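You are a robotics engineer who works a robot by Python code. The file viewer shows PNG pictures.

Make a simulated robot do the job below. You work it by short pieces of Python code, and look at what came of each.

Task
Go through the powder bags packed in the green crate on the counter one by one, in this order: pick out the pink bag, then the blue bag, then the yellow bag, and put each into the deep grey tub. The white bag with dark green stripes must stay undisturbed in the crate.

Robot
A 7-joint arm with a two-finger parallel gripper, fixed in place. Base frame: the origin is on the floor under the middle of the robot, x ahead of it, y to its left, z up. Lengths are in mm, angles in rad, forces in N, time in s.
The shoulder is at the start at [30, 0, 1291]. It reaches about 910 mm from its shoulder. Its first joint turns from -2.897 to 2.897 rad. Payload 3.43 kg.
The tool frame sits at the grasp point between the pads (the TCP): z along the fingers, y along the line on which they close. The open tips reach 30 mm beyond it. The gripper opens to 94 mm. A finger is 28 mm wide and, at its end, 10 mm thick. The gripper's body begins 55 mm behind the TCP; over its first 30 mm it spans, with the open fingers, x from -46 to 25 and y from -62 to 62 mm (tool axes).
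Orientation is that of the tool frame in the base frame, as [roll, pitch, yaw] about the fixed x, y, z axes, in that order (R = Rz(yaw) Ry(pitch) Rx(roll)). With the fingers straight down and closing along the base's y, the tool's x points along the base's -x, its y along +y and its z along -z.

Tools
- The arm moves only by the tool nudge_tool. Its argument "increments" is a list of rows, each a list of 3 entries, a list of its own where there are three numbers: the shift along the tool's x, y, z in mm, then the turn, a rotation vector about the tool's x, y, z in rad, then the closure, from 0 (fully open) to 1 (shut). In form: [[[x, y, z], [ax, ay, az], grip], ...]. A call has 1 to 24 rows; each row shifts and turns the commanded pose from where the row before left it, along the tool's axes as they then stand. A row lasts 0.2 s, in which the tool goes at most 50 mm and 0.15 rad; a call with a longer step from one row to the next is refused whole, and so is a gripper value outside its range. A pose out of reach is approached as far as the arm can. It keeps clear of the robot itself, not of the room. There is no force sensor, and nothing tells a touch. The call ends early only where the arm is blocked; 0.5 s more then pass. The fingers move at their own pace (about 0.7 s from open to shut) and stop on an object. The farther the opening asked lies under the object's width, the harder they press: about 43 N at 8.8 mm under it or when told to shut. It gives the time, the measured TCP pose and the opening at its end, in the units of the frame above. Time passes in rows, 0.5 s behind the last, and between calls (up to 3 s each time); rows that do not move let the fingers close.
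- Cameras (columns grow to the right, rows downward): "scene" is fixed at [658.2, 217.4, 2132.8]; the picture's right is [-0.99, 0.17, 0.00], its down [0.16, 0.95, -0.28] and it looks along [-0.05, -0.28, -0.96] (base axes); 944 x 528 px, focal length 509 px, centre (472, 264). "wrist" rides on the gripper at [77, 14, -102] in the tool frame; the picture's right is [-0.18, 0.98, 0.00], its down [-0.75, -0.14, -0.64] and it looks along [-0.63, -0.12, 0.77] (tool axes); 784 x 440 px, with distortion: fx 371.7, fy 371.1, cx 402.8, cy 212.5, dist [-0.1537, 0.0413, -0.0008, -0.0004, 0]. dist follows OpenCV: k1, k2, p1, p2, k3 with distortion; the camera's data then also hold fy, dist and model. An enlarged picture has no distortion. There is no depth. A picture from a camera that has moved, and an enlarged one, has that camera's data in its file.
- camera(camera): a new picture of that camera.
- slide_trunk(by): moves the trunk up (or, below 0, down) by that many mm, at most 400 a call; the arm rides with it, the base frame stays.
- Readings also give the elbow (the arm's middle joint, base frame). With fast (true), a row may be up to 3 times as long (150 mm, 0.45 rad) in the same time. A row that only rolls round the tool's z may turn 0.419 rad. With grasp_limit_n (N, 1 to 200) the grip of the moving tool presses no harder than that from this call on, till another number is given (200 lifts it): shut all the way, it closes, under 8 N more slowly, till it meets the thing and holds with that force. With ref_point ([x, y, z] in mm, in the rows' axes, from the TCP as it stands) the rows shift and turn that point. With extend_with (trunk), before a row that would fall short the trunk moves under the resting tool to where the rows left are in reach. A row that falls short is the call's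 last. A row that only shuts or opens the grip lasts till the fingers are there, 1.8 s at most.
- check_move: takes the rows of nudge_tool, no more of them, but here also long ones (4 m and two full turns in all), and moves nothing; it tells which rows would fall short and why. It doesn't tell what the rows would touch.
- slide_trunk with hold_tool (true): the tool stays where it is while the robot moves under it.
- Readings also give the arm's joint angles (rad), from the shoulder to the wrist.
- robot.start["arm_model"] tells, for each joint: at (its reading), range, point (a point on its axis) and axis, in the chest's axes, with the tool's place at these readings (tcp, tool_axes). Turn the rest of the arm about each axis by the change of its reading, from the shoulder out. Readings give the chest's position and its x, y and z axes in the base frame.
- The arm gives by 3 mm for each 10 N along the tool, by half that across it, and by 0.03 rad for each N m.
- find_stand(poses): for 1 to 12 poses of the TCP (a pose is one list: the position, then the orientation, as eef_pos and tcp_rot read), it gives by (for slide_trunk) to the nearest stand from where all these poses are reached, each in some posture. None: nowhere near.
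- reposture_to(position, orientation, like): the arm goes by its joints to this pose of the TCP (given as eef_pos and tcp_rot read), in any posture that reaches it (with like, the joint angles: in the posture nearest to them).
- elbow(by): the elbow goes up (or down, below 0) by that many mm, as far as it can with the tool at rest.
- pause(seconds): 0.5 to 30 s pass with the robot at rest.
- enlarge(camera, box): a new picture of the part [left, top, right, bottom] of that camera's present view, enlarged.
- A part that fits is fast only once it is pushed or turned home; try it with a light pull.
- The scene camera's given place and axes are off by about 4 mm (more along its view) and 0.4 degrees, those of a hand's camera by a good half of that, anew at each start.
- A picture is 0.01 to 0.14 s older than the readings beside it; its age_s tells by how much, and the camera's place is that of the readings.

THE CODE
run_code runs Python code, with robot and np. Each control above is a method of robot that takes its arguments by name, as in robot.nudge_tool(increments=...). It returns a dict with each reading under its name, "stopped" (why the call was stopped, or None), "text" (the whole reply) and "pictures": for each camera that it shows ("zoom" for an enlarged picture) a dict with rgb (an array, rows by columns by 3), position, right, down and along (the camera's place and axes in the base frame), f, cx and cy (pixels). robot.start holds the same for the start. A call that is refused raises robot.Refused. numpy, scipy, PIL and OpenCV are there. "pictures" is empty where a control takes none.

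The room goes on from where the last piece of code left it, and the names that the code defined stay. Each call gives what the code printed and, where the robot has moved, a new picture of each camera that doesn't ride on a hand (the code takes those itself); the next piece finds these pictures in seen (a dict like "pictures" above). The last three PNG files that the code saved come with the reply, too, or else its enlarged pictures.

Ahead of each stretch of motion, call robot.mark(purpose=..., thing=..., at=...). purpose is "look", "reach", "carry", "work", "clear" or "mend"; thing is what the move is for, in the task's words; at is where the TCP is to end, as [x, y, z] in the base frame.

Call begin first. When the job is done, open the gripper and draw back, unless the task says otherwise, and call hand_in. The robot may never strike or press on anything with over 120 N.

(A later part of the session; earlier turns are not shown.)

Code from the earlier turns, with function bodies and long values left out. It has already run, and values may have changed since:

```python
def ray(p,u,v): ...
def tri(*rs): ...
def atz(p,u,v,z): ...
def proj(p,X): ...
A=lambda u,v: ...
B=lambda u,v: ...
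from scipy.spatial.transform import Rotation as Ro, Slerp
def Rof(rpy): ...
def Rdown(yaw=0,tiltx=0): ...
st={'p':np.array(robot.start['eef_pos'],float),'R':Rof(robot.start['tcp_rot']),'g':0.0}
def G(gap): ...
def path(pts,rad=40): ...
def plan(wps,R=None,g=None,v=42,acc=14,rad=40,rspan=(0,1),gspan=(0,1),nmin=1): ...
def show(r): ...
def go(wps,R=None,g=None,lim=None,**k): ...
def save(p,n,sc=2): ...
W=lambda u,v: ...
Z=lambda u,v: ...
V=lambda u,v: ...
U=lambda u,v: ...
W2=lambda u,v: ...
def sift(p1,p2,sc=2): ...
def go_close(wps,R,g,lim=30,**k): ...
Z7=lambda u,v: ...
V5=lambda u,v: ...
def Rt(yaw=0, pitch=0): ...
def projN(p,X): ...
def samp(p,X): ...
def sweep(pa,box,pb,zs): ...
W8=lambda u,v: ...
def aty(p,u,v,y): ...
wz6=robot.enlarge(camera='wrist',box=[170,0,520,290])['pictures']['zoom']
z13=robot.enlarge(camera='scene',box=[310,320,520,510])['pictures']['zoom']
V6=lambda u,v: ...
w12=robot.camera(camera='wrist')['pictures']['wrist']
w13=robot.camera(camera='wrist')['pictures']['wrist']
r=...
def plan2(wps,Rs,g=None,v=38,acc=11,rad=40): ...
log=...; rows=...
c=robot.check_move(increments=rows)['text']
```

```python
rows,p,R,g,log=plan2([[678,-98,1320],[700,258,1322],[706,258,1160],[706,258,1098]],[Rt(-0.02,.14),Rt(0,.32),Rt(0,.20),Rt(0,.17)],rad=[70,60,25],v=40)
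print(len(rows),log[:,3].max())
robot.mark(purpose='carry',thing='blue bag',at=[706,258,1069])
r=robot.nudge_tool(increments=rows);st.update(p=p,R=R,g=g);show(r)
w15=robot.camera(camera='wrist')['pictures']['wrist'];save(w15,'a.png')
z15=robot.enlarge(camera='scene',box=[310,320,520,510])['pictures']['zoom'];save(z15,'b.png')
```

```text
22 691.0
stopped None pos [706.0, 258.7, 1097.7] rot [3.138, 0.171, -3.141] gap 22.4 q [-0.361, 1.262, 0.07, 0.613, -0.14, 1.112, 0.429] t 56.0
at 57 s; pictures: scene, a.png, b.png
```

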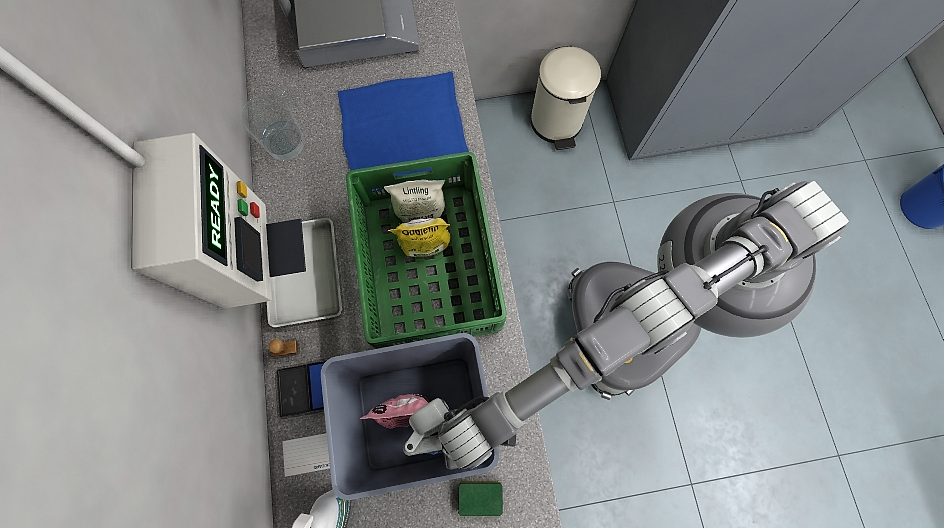

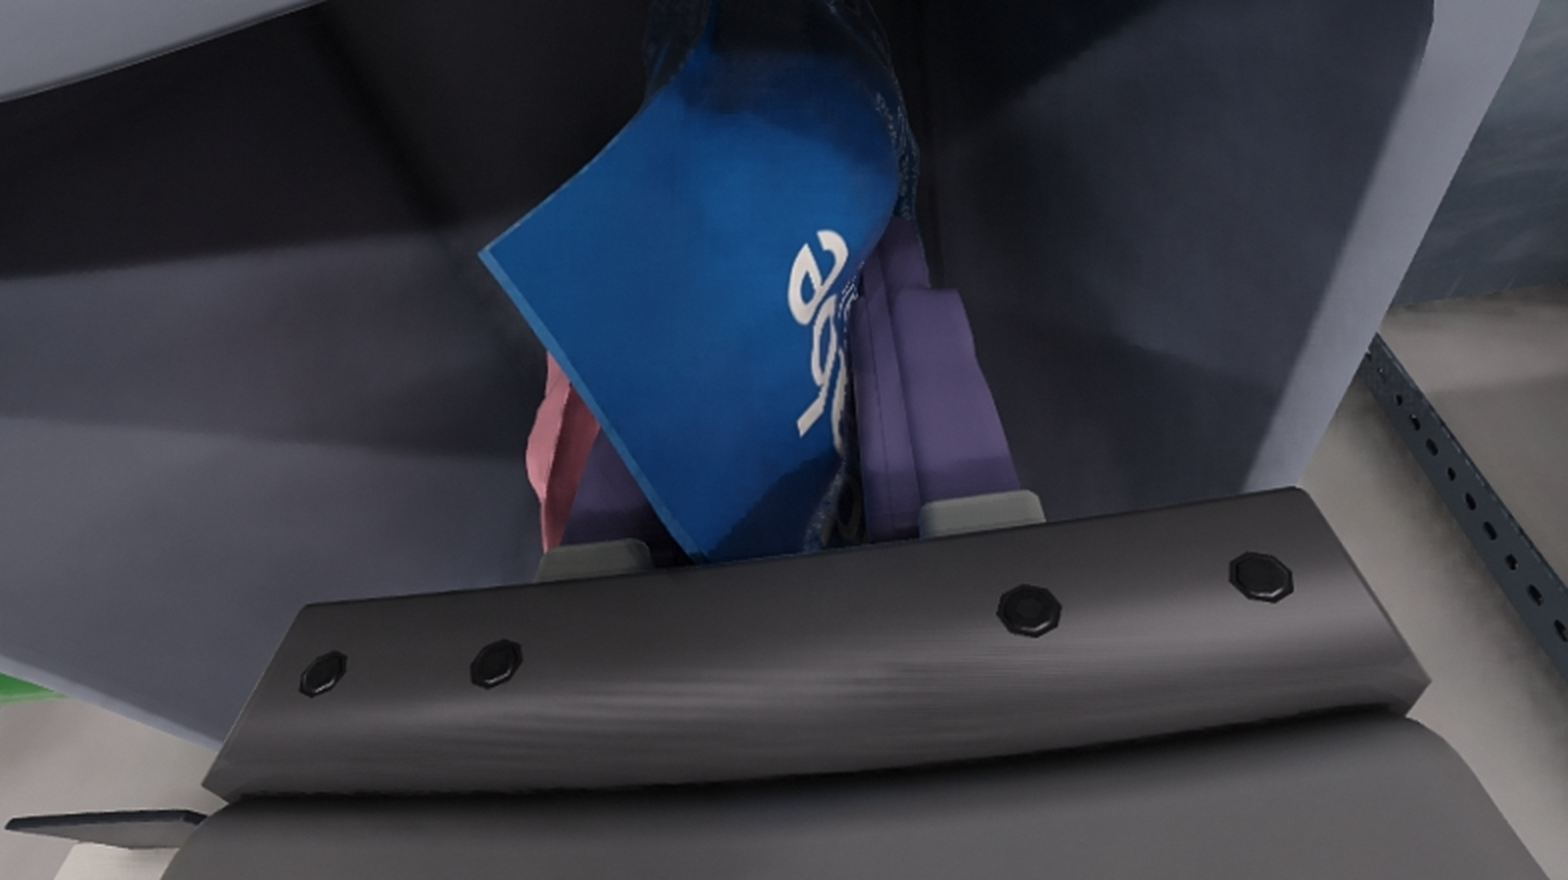

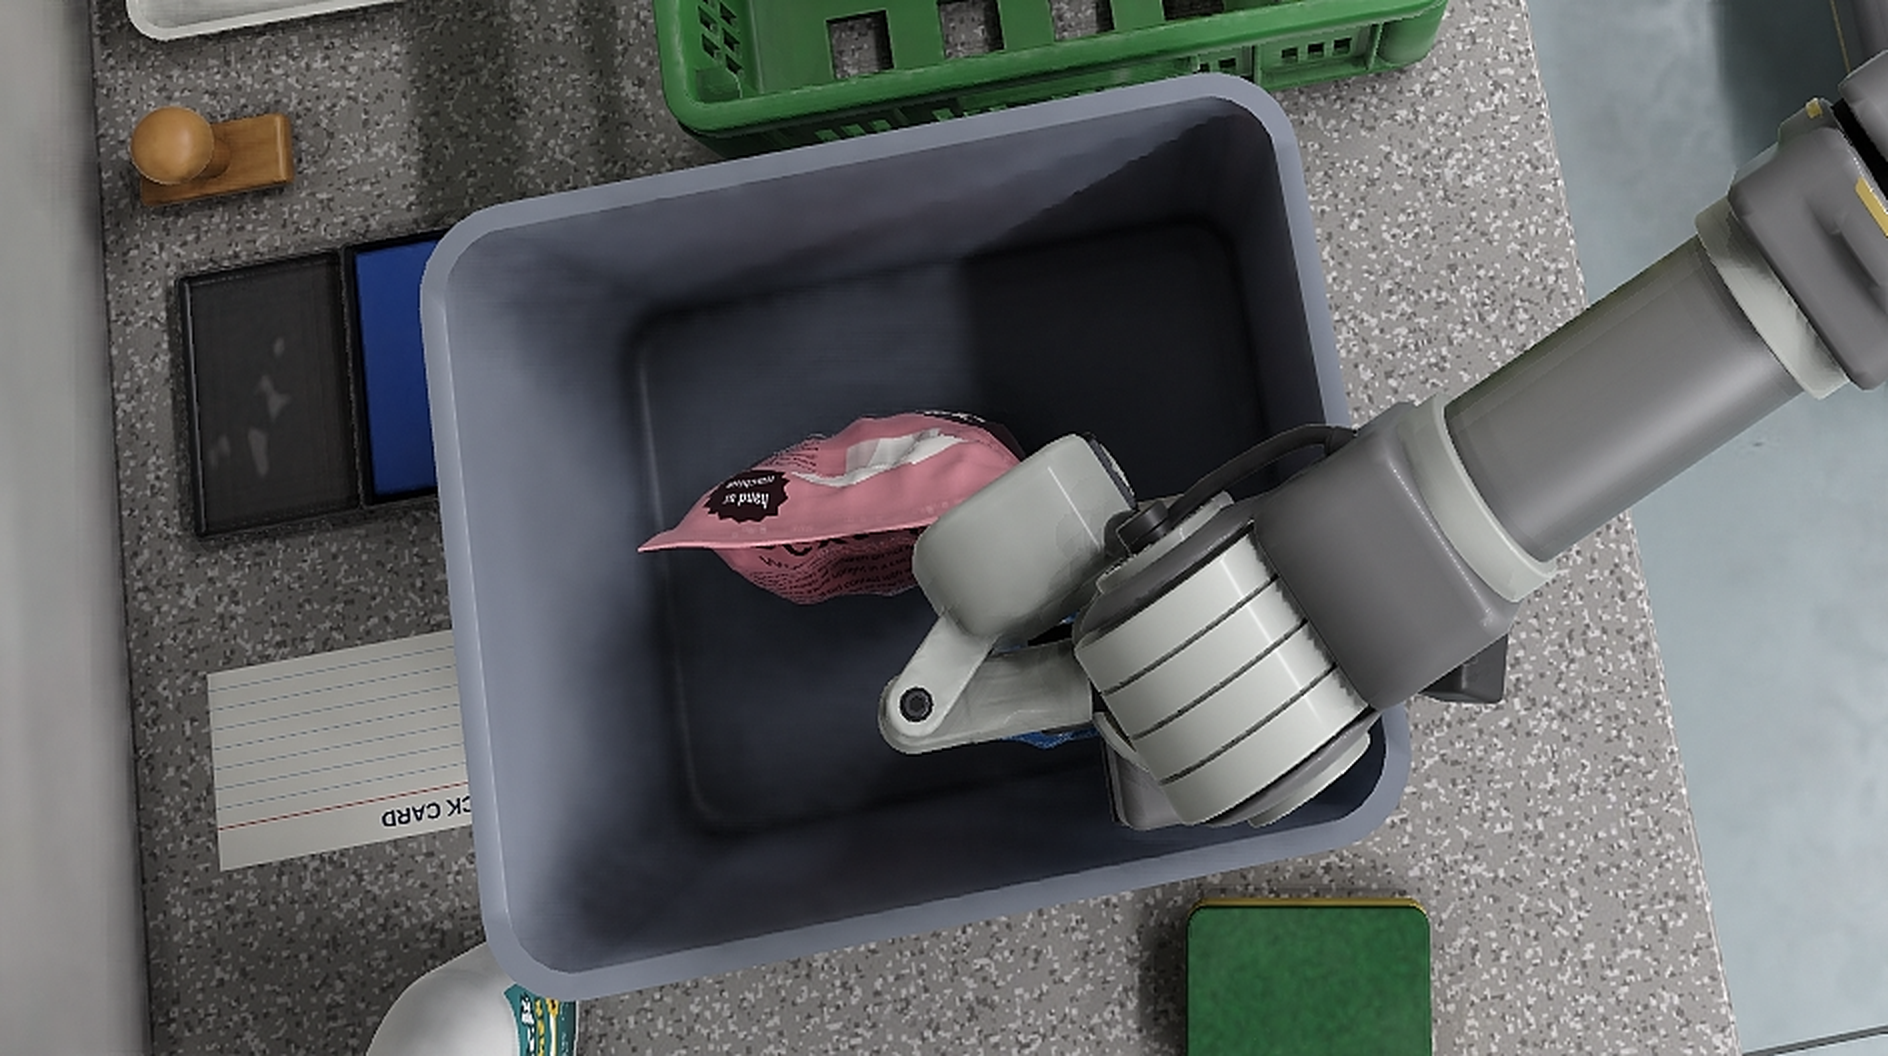

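```python
r=go([[706,258,1068]],v=12,acc=6)
robot.mark(purpose='clear',thing='blue bag',at=[706,258,1068])
rows=[[[0,0,0],[0,0,0],G(gp)] for gp in (30,48,70)]
r=robot.nudge_tool(increments=rows);show(r);st['g']=G(70)
w16=robot.camera(camera='wrist')['pictures']['wrist'];save(w16,'a.png')
z16=robot.enlarge(camera='scene',box=[370,165,490,285])['pictures']['zoom'];save(z16,'b.png')
```

```text
5 rows; cmd [ 706.  258. 1068.]
stopped None pos [706.0, 257.0, 1067.6] rot [3.138, 0.171, -3.141] gap 22.0 q [-0.361, 1.312, 0.068, 0.597, -0.14, 1.075, 0.429] t 62.2
stopped None pos [706.0, 256.8, 1067.8] rot [3.138, 0.169, -3.141] gap 70.2 q [-0.361, 1.318, 0.068, 0.588, -0.14, 1.08, 0.428] t 68.6
at 69 s; pictures: scene, a.png, b.png
```

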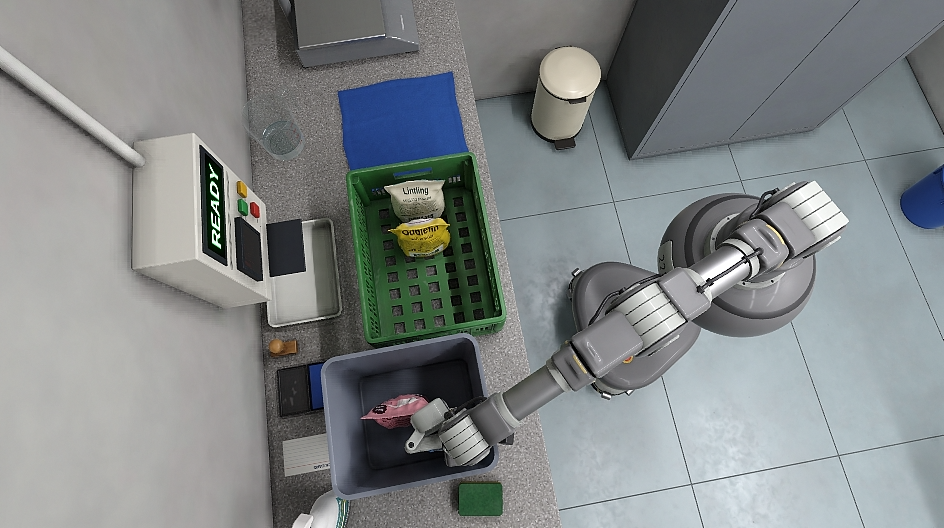

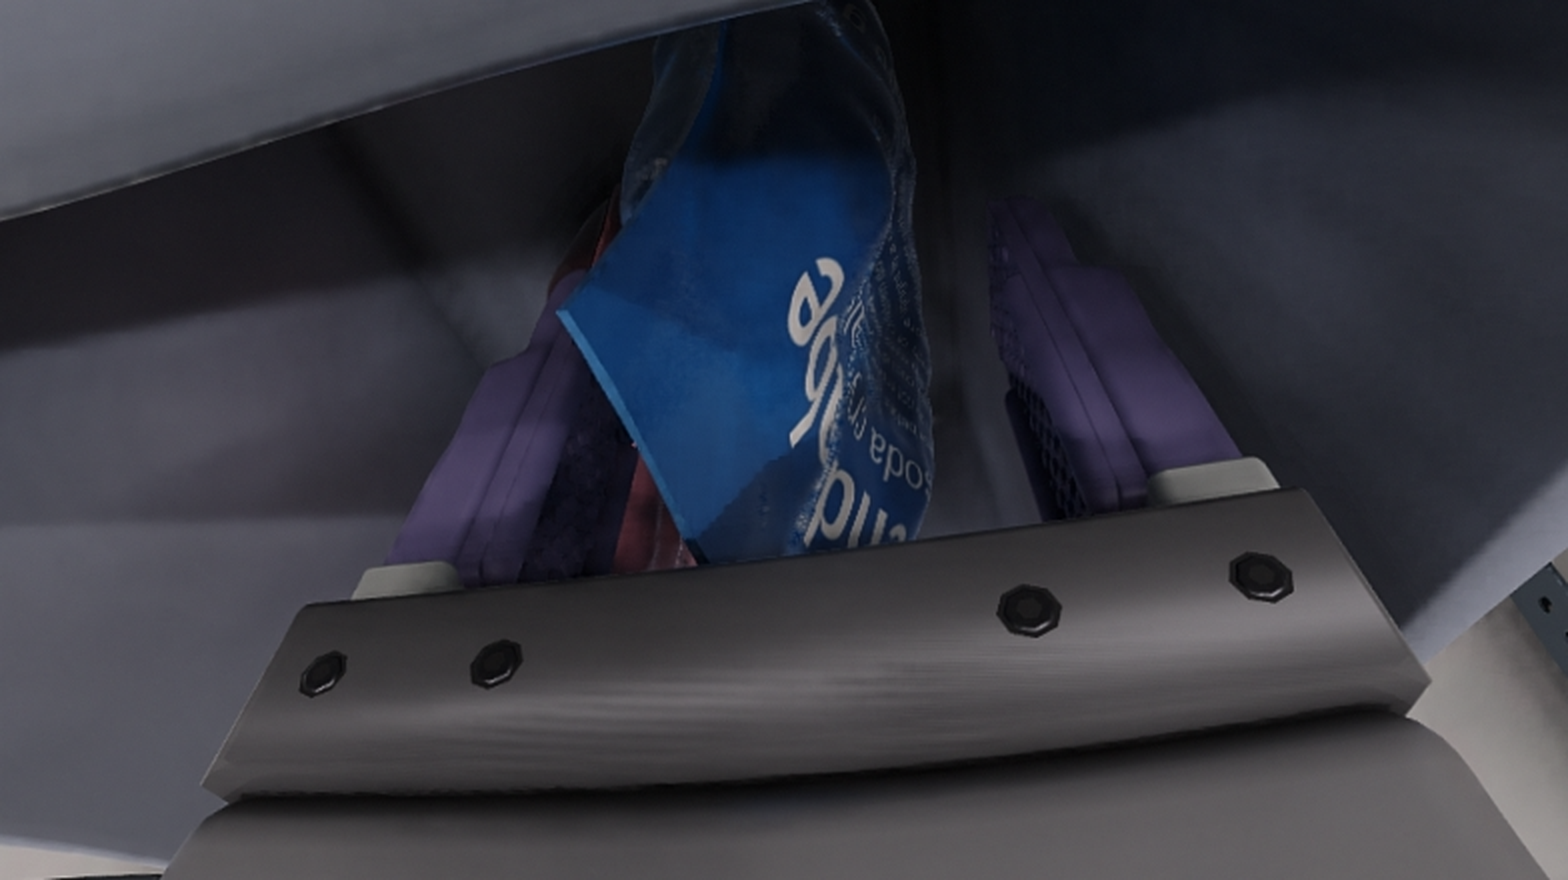

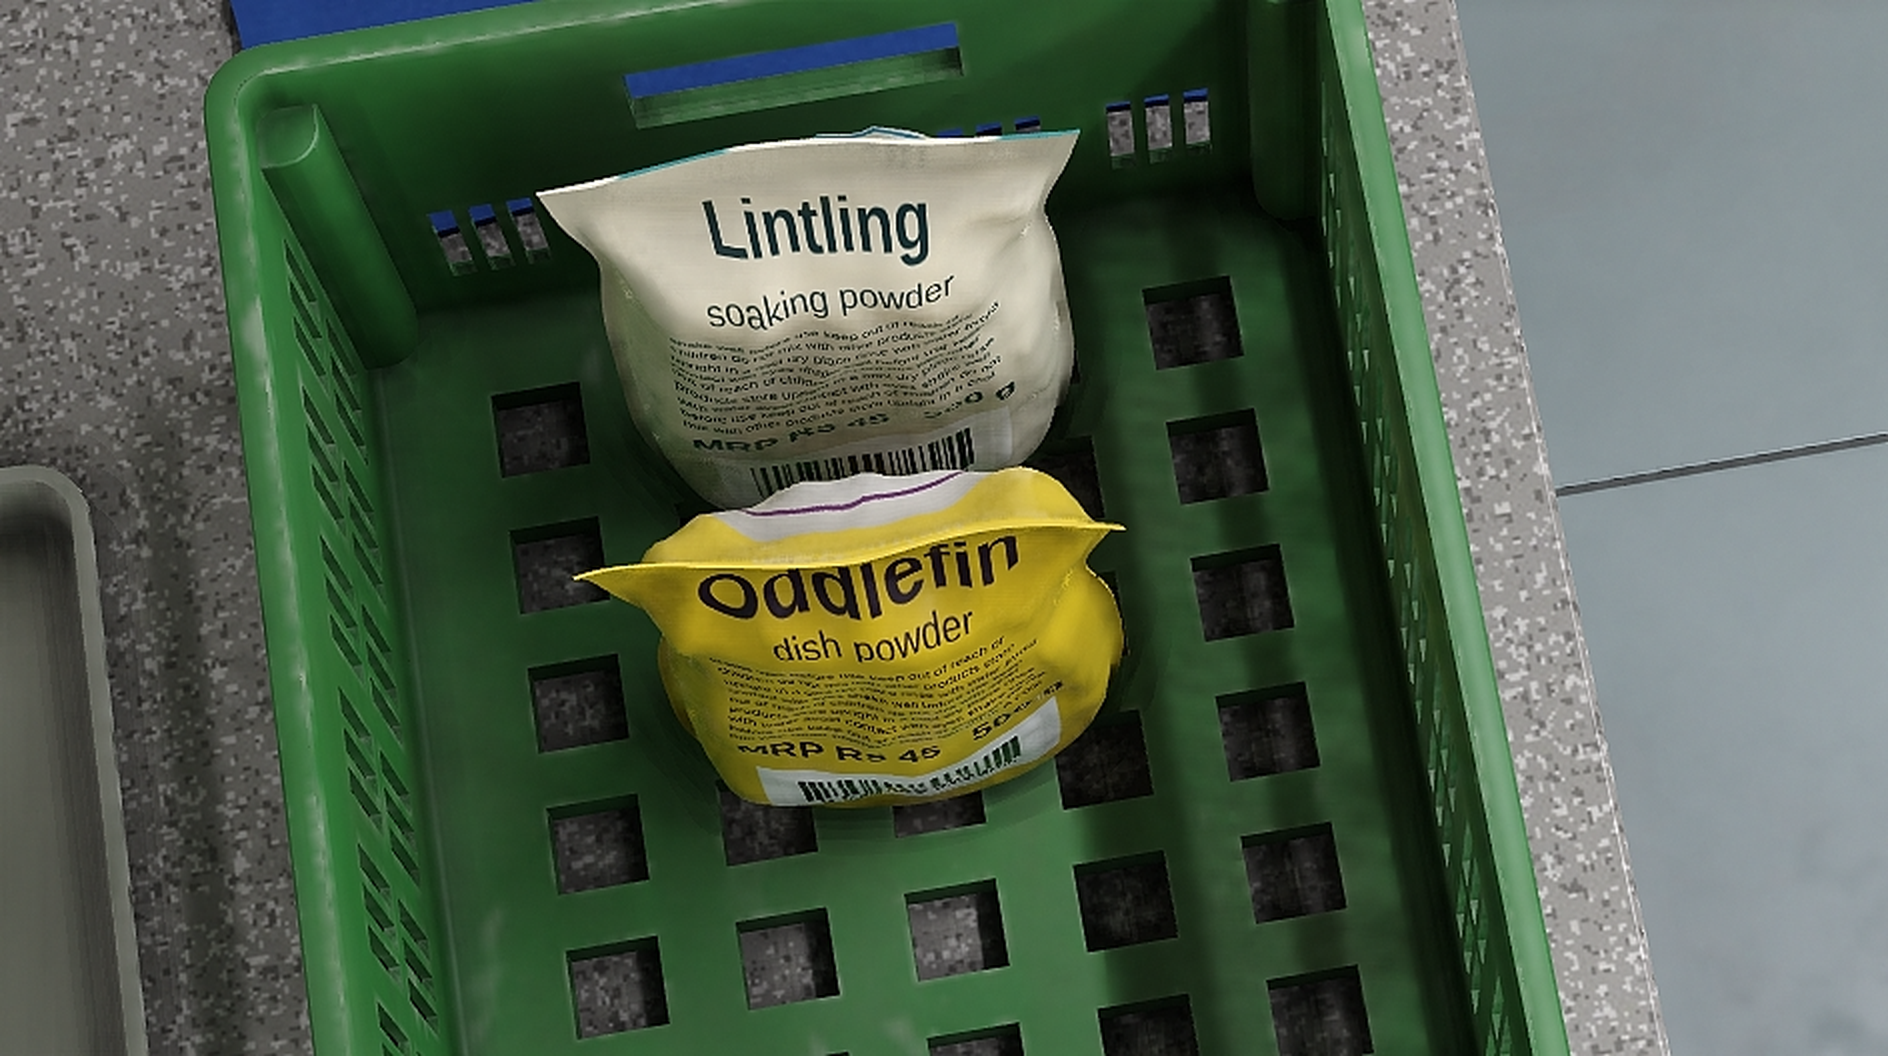

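```python
st['p']=np.array(r['eef_pos'],float)
robot.mark(purpose='reach',thing='yellow bag',at=[694,-190,1158])
rows,p,R,g,log=plan2([[693,257,1200],[684,-190,1205],[692,-190,1158]],[Rt(0,.19),Rt(-0.06,.06),Rt(-0.06,.05)],rad=[40,45],v=44,acc=13)
print(len(rows),log[:,3].max())
r=robot.nudge_tool(increments=rows);st.update(p=p,R=R,g=g);show(r)
w17=robot.camera(camera='wrist')['pictures']['wrist'];save(w17,'a.png')
wz7=robot.enlarge(camera='wrist',box=[200,0,520,270])['pictures']['zoom'];save(wz7,'b.png')
z17=robot.enlarge(camera='scene',box=[310,320,520,510])['pictures']['zoom'];save(z17,'c.png',1)
```

```text
17 690.0
stopped None pos [693.0, -187.9, 1157.2] rot [3.141, 0.049, 3.083] gap 70.2 q [0.316, 1.127, 0.105, 0.698, -0.087, 1.272, -0.188] t 73.3
at 73 s; pictures: scene, a.png, b.png, c.png
```

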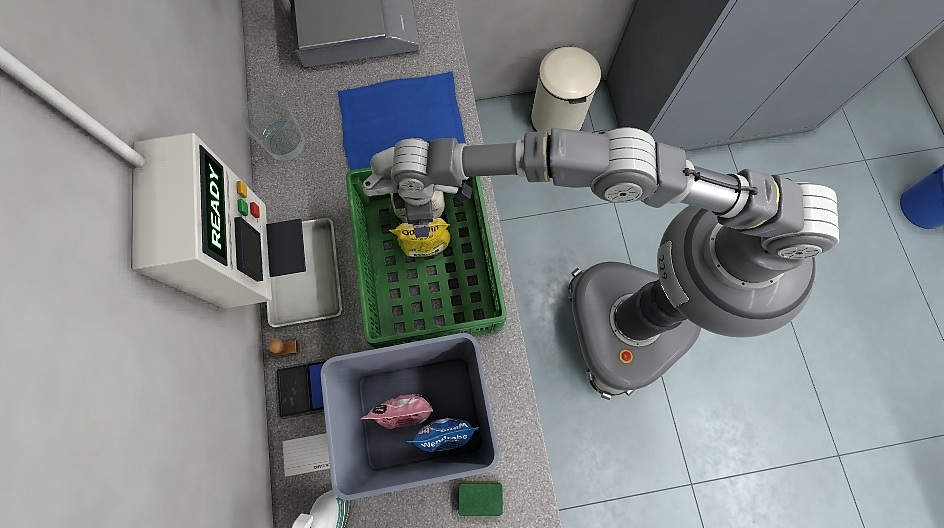

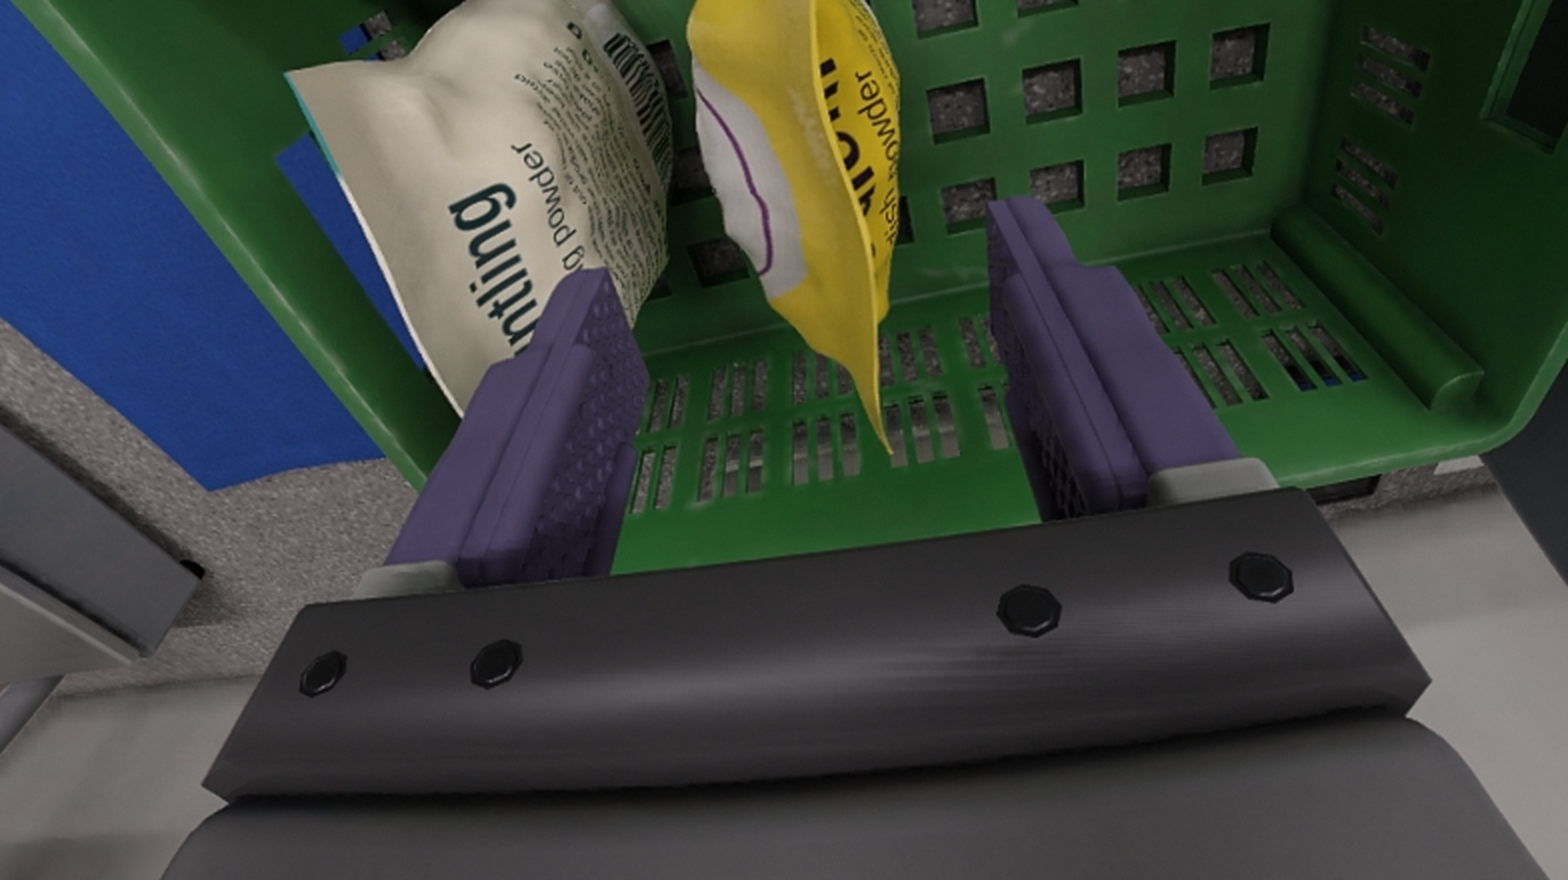

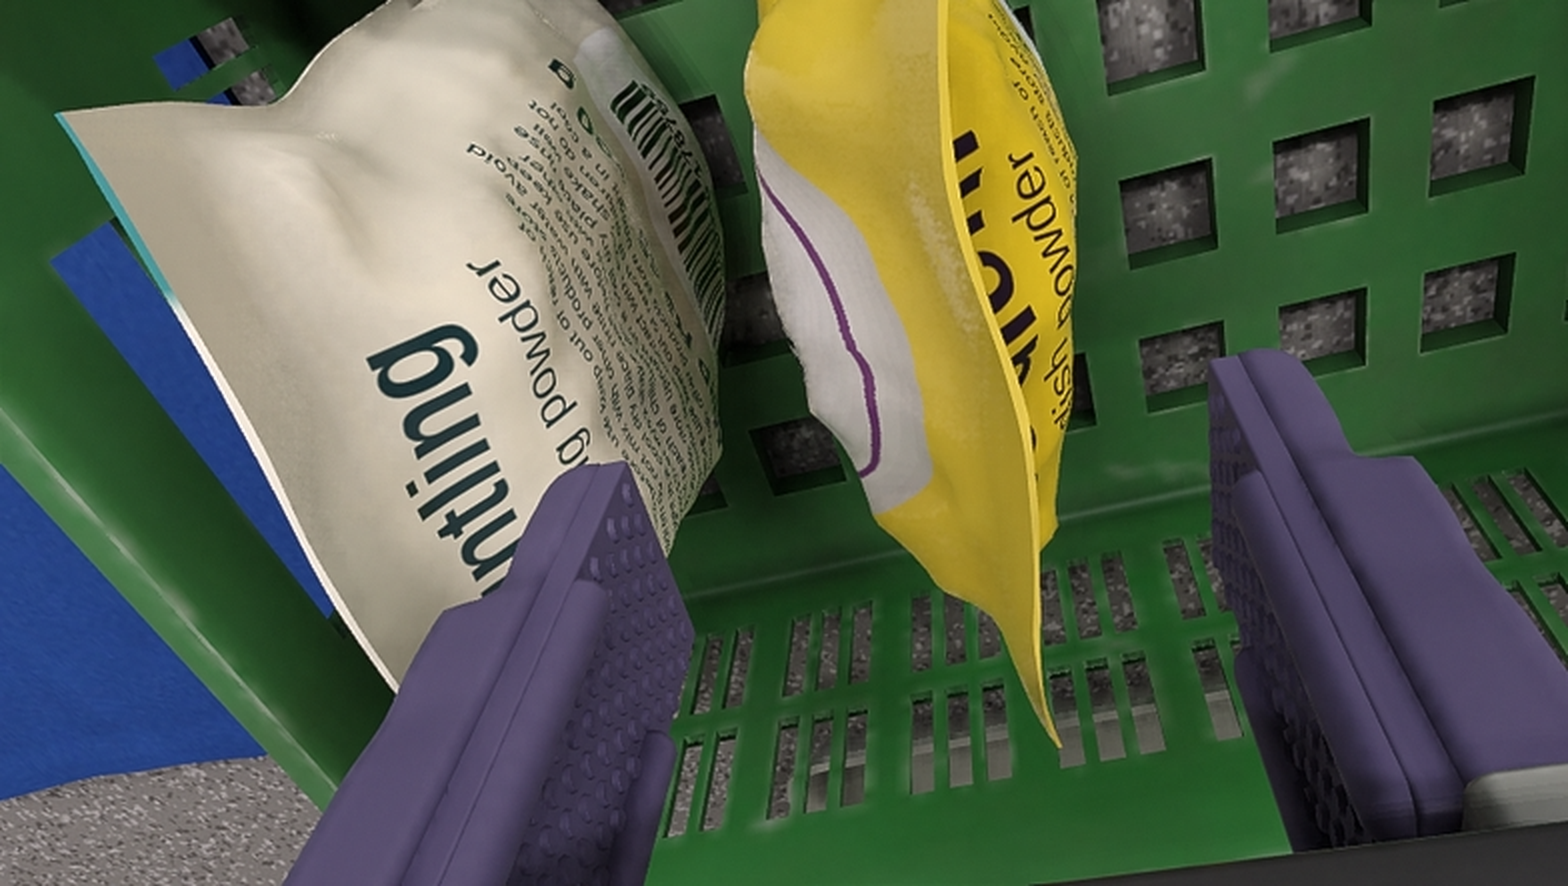

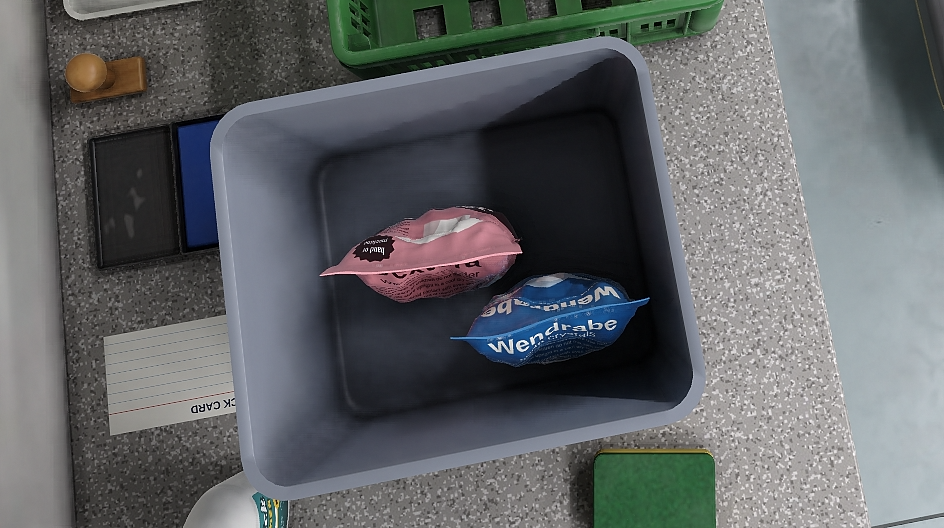

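```python
print(wz7['position'])
V7=lambda u,v:ray(wz7,u/2,v/2);Z16=lambda u,v:ray(z16,u/2,v/2)
for z in (1060,1040,1025):
    print(z,'+y',[atz(wz7,u/2,v/2,z) for u,v in [(1078,170),(1076,330),(1068,430)]],'\n     -y',[atz(wz7,u/2,v/2,z) for u,v in [(745,90),(762,235),(785,335),(808,408)]])
print('yellow far',tri(V7(1059,748),Z16(574,577)),tri(V7(1059,748),W2(369,541)),tri(V7(1059,748),A(668,752)))
print('white powder r',tri(V7(471,263),V6(165,320)),tri(V7(471,263),Z16(953,278)))
print('white avoid d',tri(V7(468,149),V6(184,205)),tri(V7(468,149),Z16(998,303)))
print('white near',tri(V7(56,114),W(125,311)),tri(V7(56,114),Z16(1080,131)))
X=sift(wz7,wz6);m=(X[:,0]>675)&(X[:,0]<725)&(X[:,1]>-300)&(X[:,1]<-225)&(X[:,2]>890)&(X[:,2]<1130);Y=X[m]
for z0 in range(920,1120,20):
    k=(Y[:,2]>=z0)&(Y[:,2]<z0+20)
    if k.any(): print(z0,k.sum(),np.median(Y[k,1]),Y[k,1].max())
print('pink -y edge',[atz(z13,u,v,z) for u,v,z in [(445,207,1000),(480,206,960),(505,213,960),(516,228,960),(480,208,1040)]])
```

```text
[ 611.8 -170.2 1255.9]
1060 +y [array([ 677.1, -159.2, 1060. ]), array([ 704.3, -163.8, 1060. ]), array([ 724. , -168.5, 1060. ])] 
     -y [array([ 652.3, -208.4, 1060. ]), array([ 674.2, -213.4, 1060. ]), array([ 692.1, -215.5, 1060. ]), array([ 707., -216., 1060.])]
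1040 +y [array([ 683.7, -158. , 1040. ]), array([ 713.8, -163.2, 1040. ]), array([ 735.5, -168.3, 1040. ])] 
     -y [array([ 656.4, -212.2, 1040. ]), array([ 680.5, -217.8, 1040. ]), array([ 700.3, -220.1, 1040. ]), array([ 716.7, -220.7, 1040. ])]
1025 +y [array([ 688.7, -157.2, 1025. ]), array([ 720.8, -162.7, 1025. ]), array([ 744.1, -168.2, 1025. ])] 
     -y [array([ 659.5, -215.2, 1025. ]), array([ 685.3, -221.1, 1025. ]), array([ 706.5, -223.6, 1025. ]), array([ 724. , -224.2, 1025. ])]
yellow far (array([ 771.6, -184.4, 1100. ]), [2.8, 2.8]) (array([ 764.4, -181.4, 1105.8]), [0.5, 0.5]) (array([ 778.6, -181.3, 1085.7]), [4.1, 4.1])
white powder r (array([ 659.9, -253.4, 1082.1]), [0.2, 0.2]) (array([ 670.2, -272.7, 1046. ]), [1.8, 1.8])
white avoid d (array([ 650.4, -258.3, 1052.6]), [0.4, 0.4]) (array([ 659.3, -279.1, 1010. ]), [2.2, 2.2])
white near (array([ 623. , -267.6, 1124.8]), [0.1, 0.1]) (array([ 628.8, -290. , 1092.1]), [3.2, 3.2])
1000 1 -251.0 -251.0
1020 3 -251.7 -251.5
1040 6 -252.3 -250.5
1060 12 -254.1 -247.2
1080 20 -268.4 -256.0
1100 3 -271.0 -264.7
pink -y edge [array([ 793.1,  153.1, 1000. ]), array([770. , 154.8, 960. ]), array([751. , 163.6, 960. ]), array([744. , 176.6, 960. ]), array([ 762.6,  160.5, 1040. ])]
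at 73 s; pictures: none, as the robot has not moved
```

```python
st['p']=np.array(r['eef_pos'],float)
robot.mark(purpose='reach',thing='yellow bag',at=[697,-189,1055])
r=go([[696,-189,1125],[696.5,-189,1055]],Rt(-0.085,0.05),G(70),v=24,acc=9,rad=20,rspan=(0,.4))
w18=robot.camera(camera='wrist')['pictures']['wrist'];save(w18,'a.png')
```

```text
7 rows; cmd [ 696.5 -189.  1055. ]
stopped None pos [695.1, -190.7, 1057.5] rot [-3.141, 0.048, 3.064] gap 70.2 q [0.314, 1.265, 0.093, 0.719, -0.087, 1.114, -0.173] t 75.1
at 75 s; pictures: scene, a.png
```

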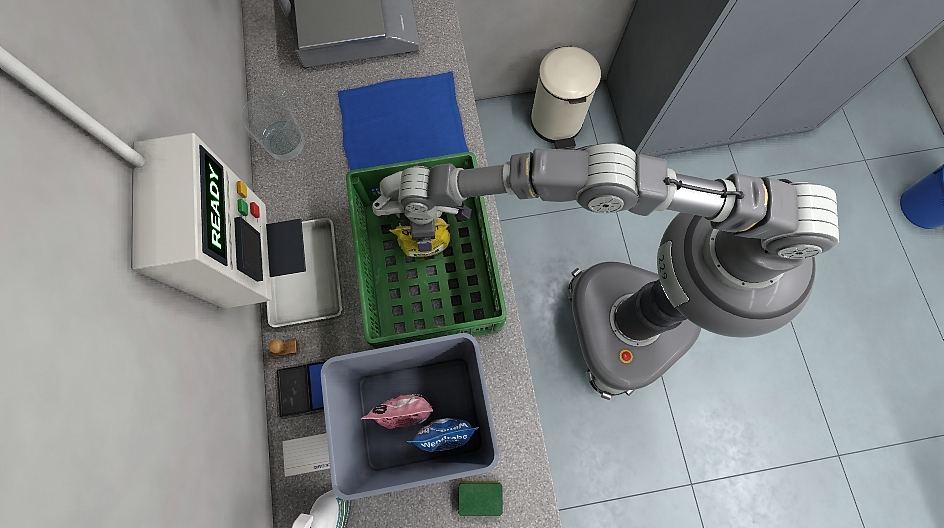

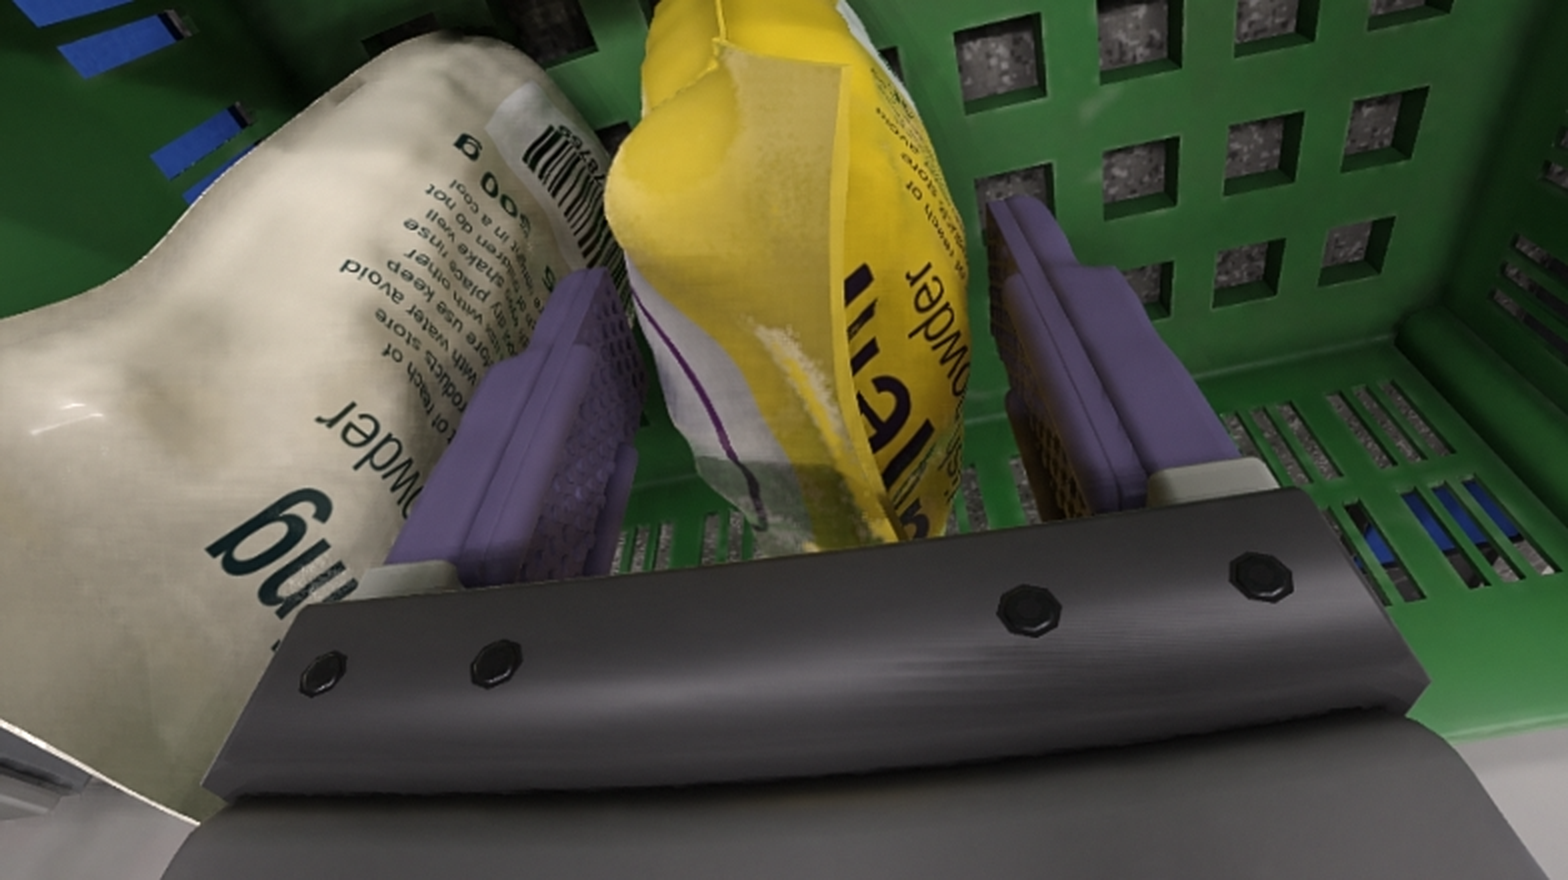

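```python
r=robot.nudge_tool(increments=[[[0,0,0],[0,0,0],1.0]]);st['g']=1.0;show(r)
st['p']=np.array(r['eef_pos'],float);zgy=r['eef_pos'][2]
w19=robot.camera(camera='wrist')['pictures']['wrist'];save(w19,'a.png',1)
if r['finger_gap']>12:
    robot.mark(purpose='carry',thing='yellow bag',at=[702,134,1056])
    r=go([st['p']+[-2,10,62]],v=20,acc=7)
    w20=robot.camera(camera='wrist')['pictures']['wrist'];save(w20,'b.png',1)
    z20=robot.enlarge(camera='scene',box=[360,150,500,290])['pictures']['zoom'];save(z20,'c.png',1)
```

```text
stopped None pos [694.5, -190.7, 1054.8] rot [3.14, 0.047, 3.054] gap 24.6 q [0.314, 1.265, 0.091, 0.721, -0.084, 1.11, -0.164] t 77.1
6 rows; cmd [ 692.5 -180.7 1116.8]
stopped None pos [693.8, -179.8, 1117.6] rot [3.139, 0.052, 3.055] gap 24.2 q [0.3, 1.152, 0.091, 0.764, -0.079, 1.18, -0.15] t 79.2
at 80 s; pictures: scene, a.png, b.png, c.png
```

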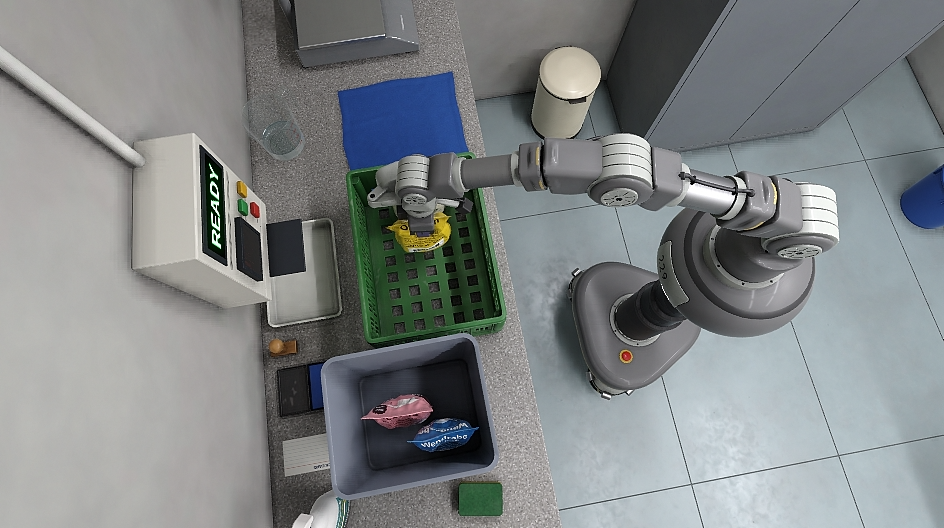

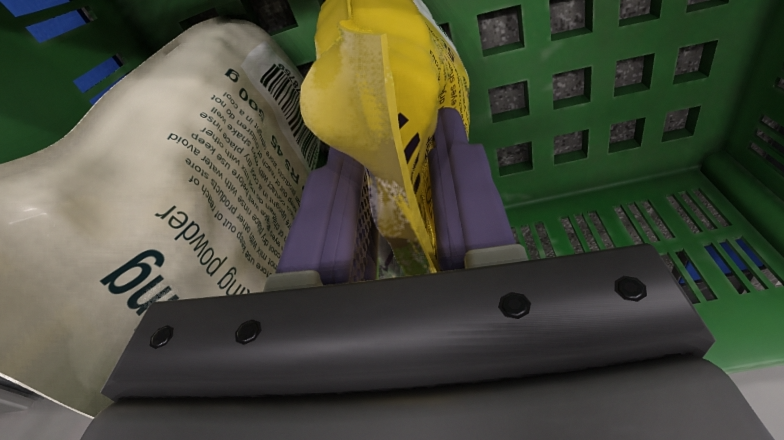

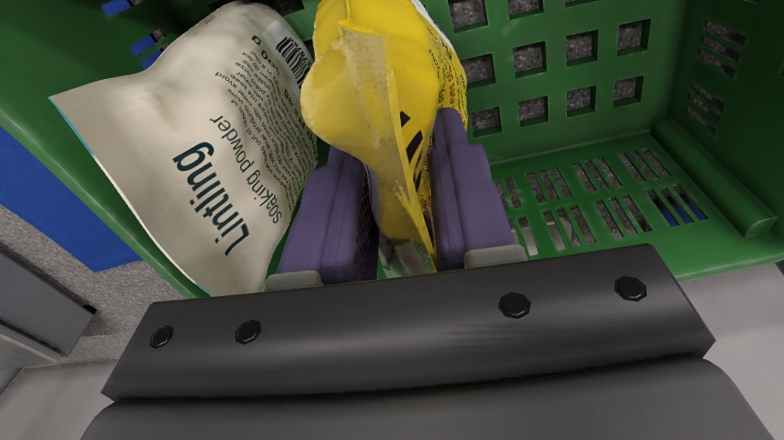

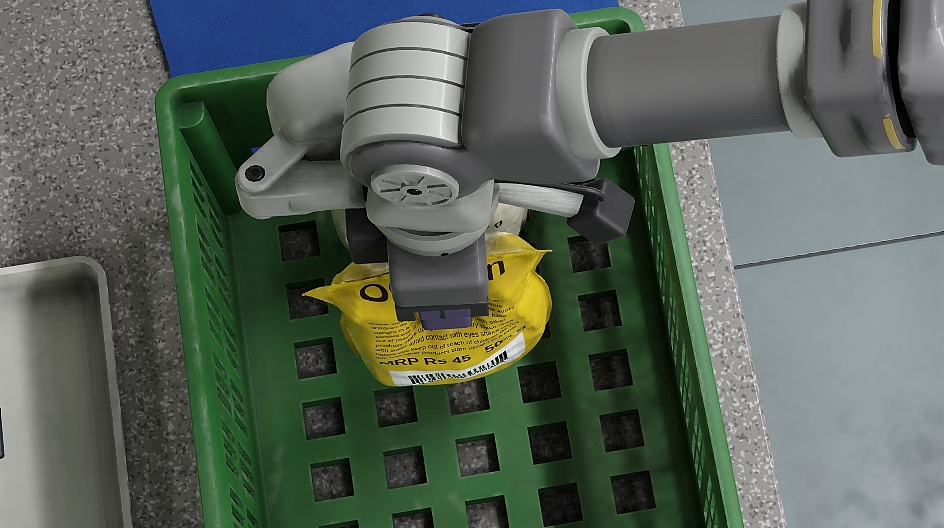

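```python
Rm=Rof(r['tcp_rot']);pm=np.array(r['eef_pos'],float)
for u,v in [(303,605),(1298,487),(203,785),(1430,682)]:
    o,d=ray(w20,u/2,v/2);o=Rm.inv().apply(o-pm);d=Rm.inv().apply(d)
    print((o+d*(23-o[0])/d[0]).round(1))
st['p']=pm
rows,p,R,g,log=plan2([[672,-150,1305],[698,137,1308],[704,137,1150],[704,137,1088]],[Rt(-0.085,.10),Rt(-0.08,.20),Rt(-0.08,.07),Rt(-0.08,.05)],rad=[90,55,25],v=40)
print(len(rows));print(log);print(robot.check_move(increments=rows)['text'])
```

```text
[ 23.  -54.3 -57. ]
[ 23.   50.1 -57.3]
[ 23.  -54.  -78.1]
[ 23.   50.4 -78.1]
20
[[ 693. -179. 1125.  677.]
 [ 691. -176. 1143.  675.]
 [ 688. -171. 1171.  672.]
 [ 683. -165. 1209.  670.]
 [ 679. -156. 1246.  670.]
 [ 677. -136. 1279.  669.]
 [ 677. -103. 1299.  667.]
 [ 680.  -66. 1306.  664.]
 [ 683.  -27. 1306.  662.]
 [ 687.   12. 1307.  662.]
 [ 690.   50. 1307.  665.]
 [ 694.   89. 1307.  670.]
 [ 697.  124. 1294.  672.]
 [ 700.  137. 1258.  674.]
 [ 701.  137. 1220.  673.]
 [ 703.  137. 1181.  674.]
 [ 704.  137. 1142.  677.]
 [ 704.  137. 1114.  677.]
 [ 704.  137. 1095.  678.]
 [ 704.  137. 1088.  678.]]
every row is in reach
at 84 s; pictures: scene
```

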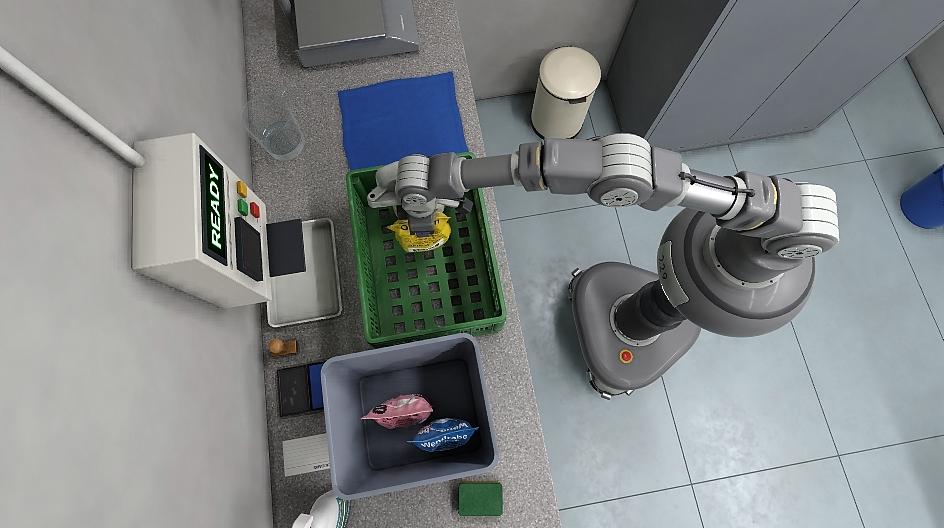

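```python
rows,p,R,g,log=plan2([[674,-150,1303],[699,137,1306],[704,137,1150],[704,137,1085]],[Rt(-0.085,.08),Rt(-0.08,.15),Rt(-0.08,.06),Rt(-0.08,.045)],rad=[90,55,25],v=40)
print(len(rows),log[:,3].max())
robot.mark(purpose='carry',thing='yellow bag',at=[704,137,1053])
r=robot.nudge_tool(increments=rows);st.update(p=p,R=R,g=g);show(r)
w21=robot.camera(camera='wrist')['pictures']['wrist'];save(w21,'a.png',1)
z21=robot.enlarge(camera='scene',box=[310,320,520,510])['pictures']['zoom'];save(z21,'b.png')
```

```text
20 682.0
stopped None pos [704.5, 135.7, 1087.1] rot [3.137, 0.048, 3.063] gap 23.8 q [-0.162, 1.204, 0.106, 0.766, -0.12, 1.127, 0.326] t 88.3
at 89 s; pictures: scene, a.png, b.png
```

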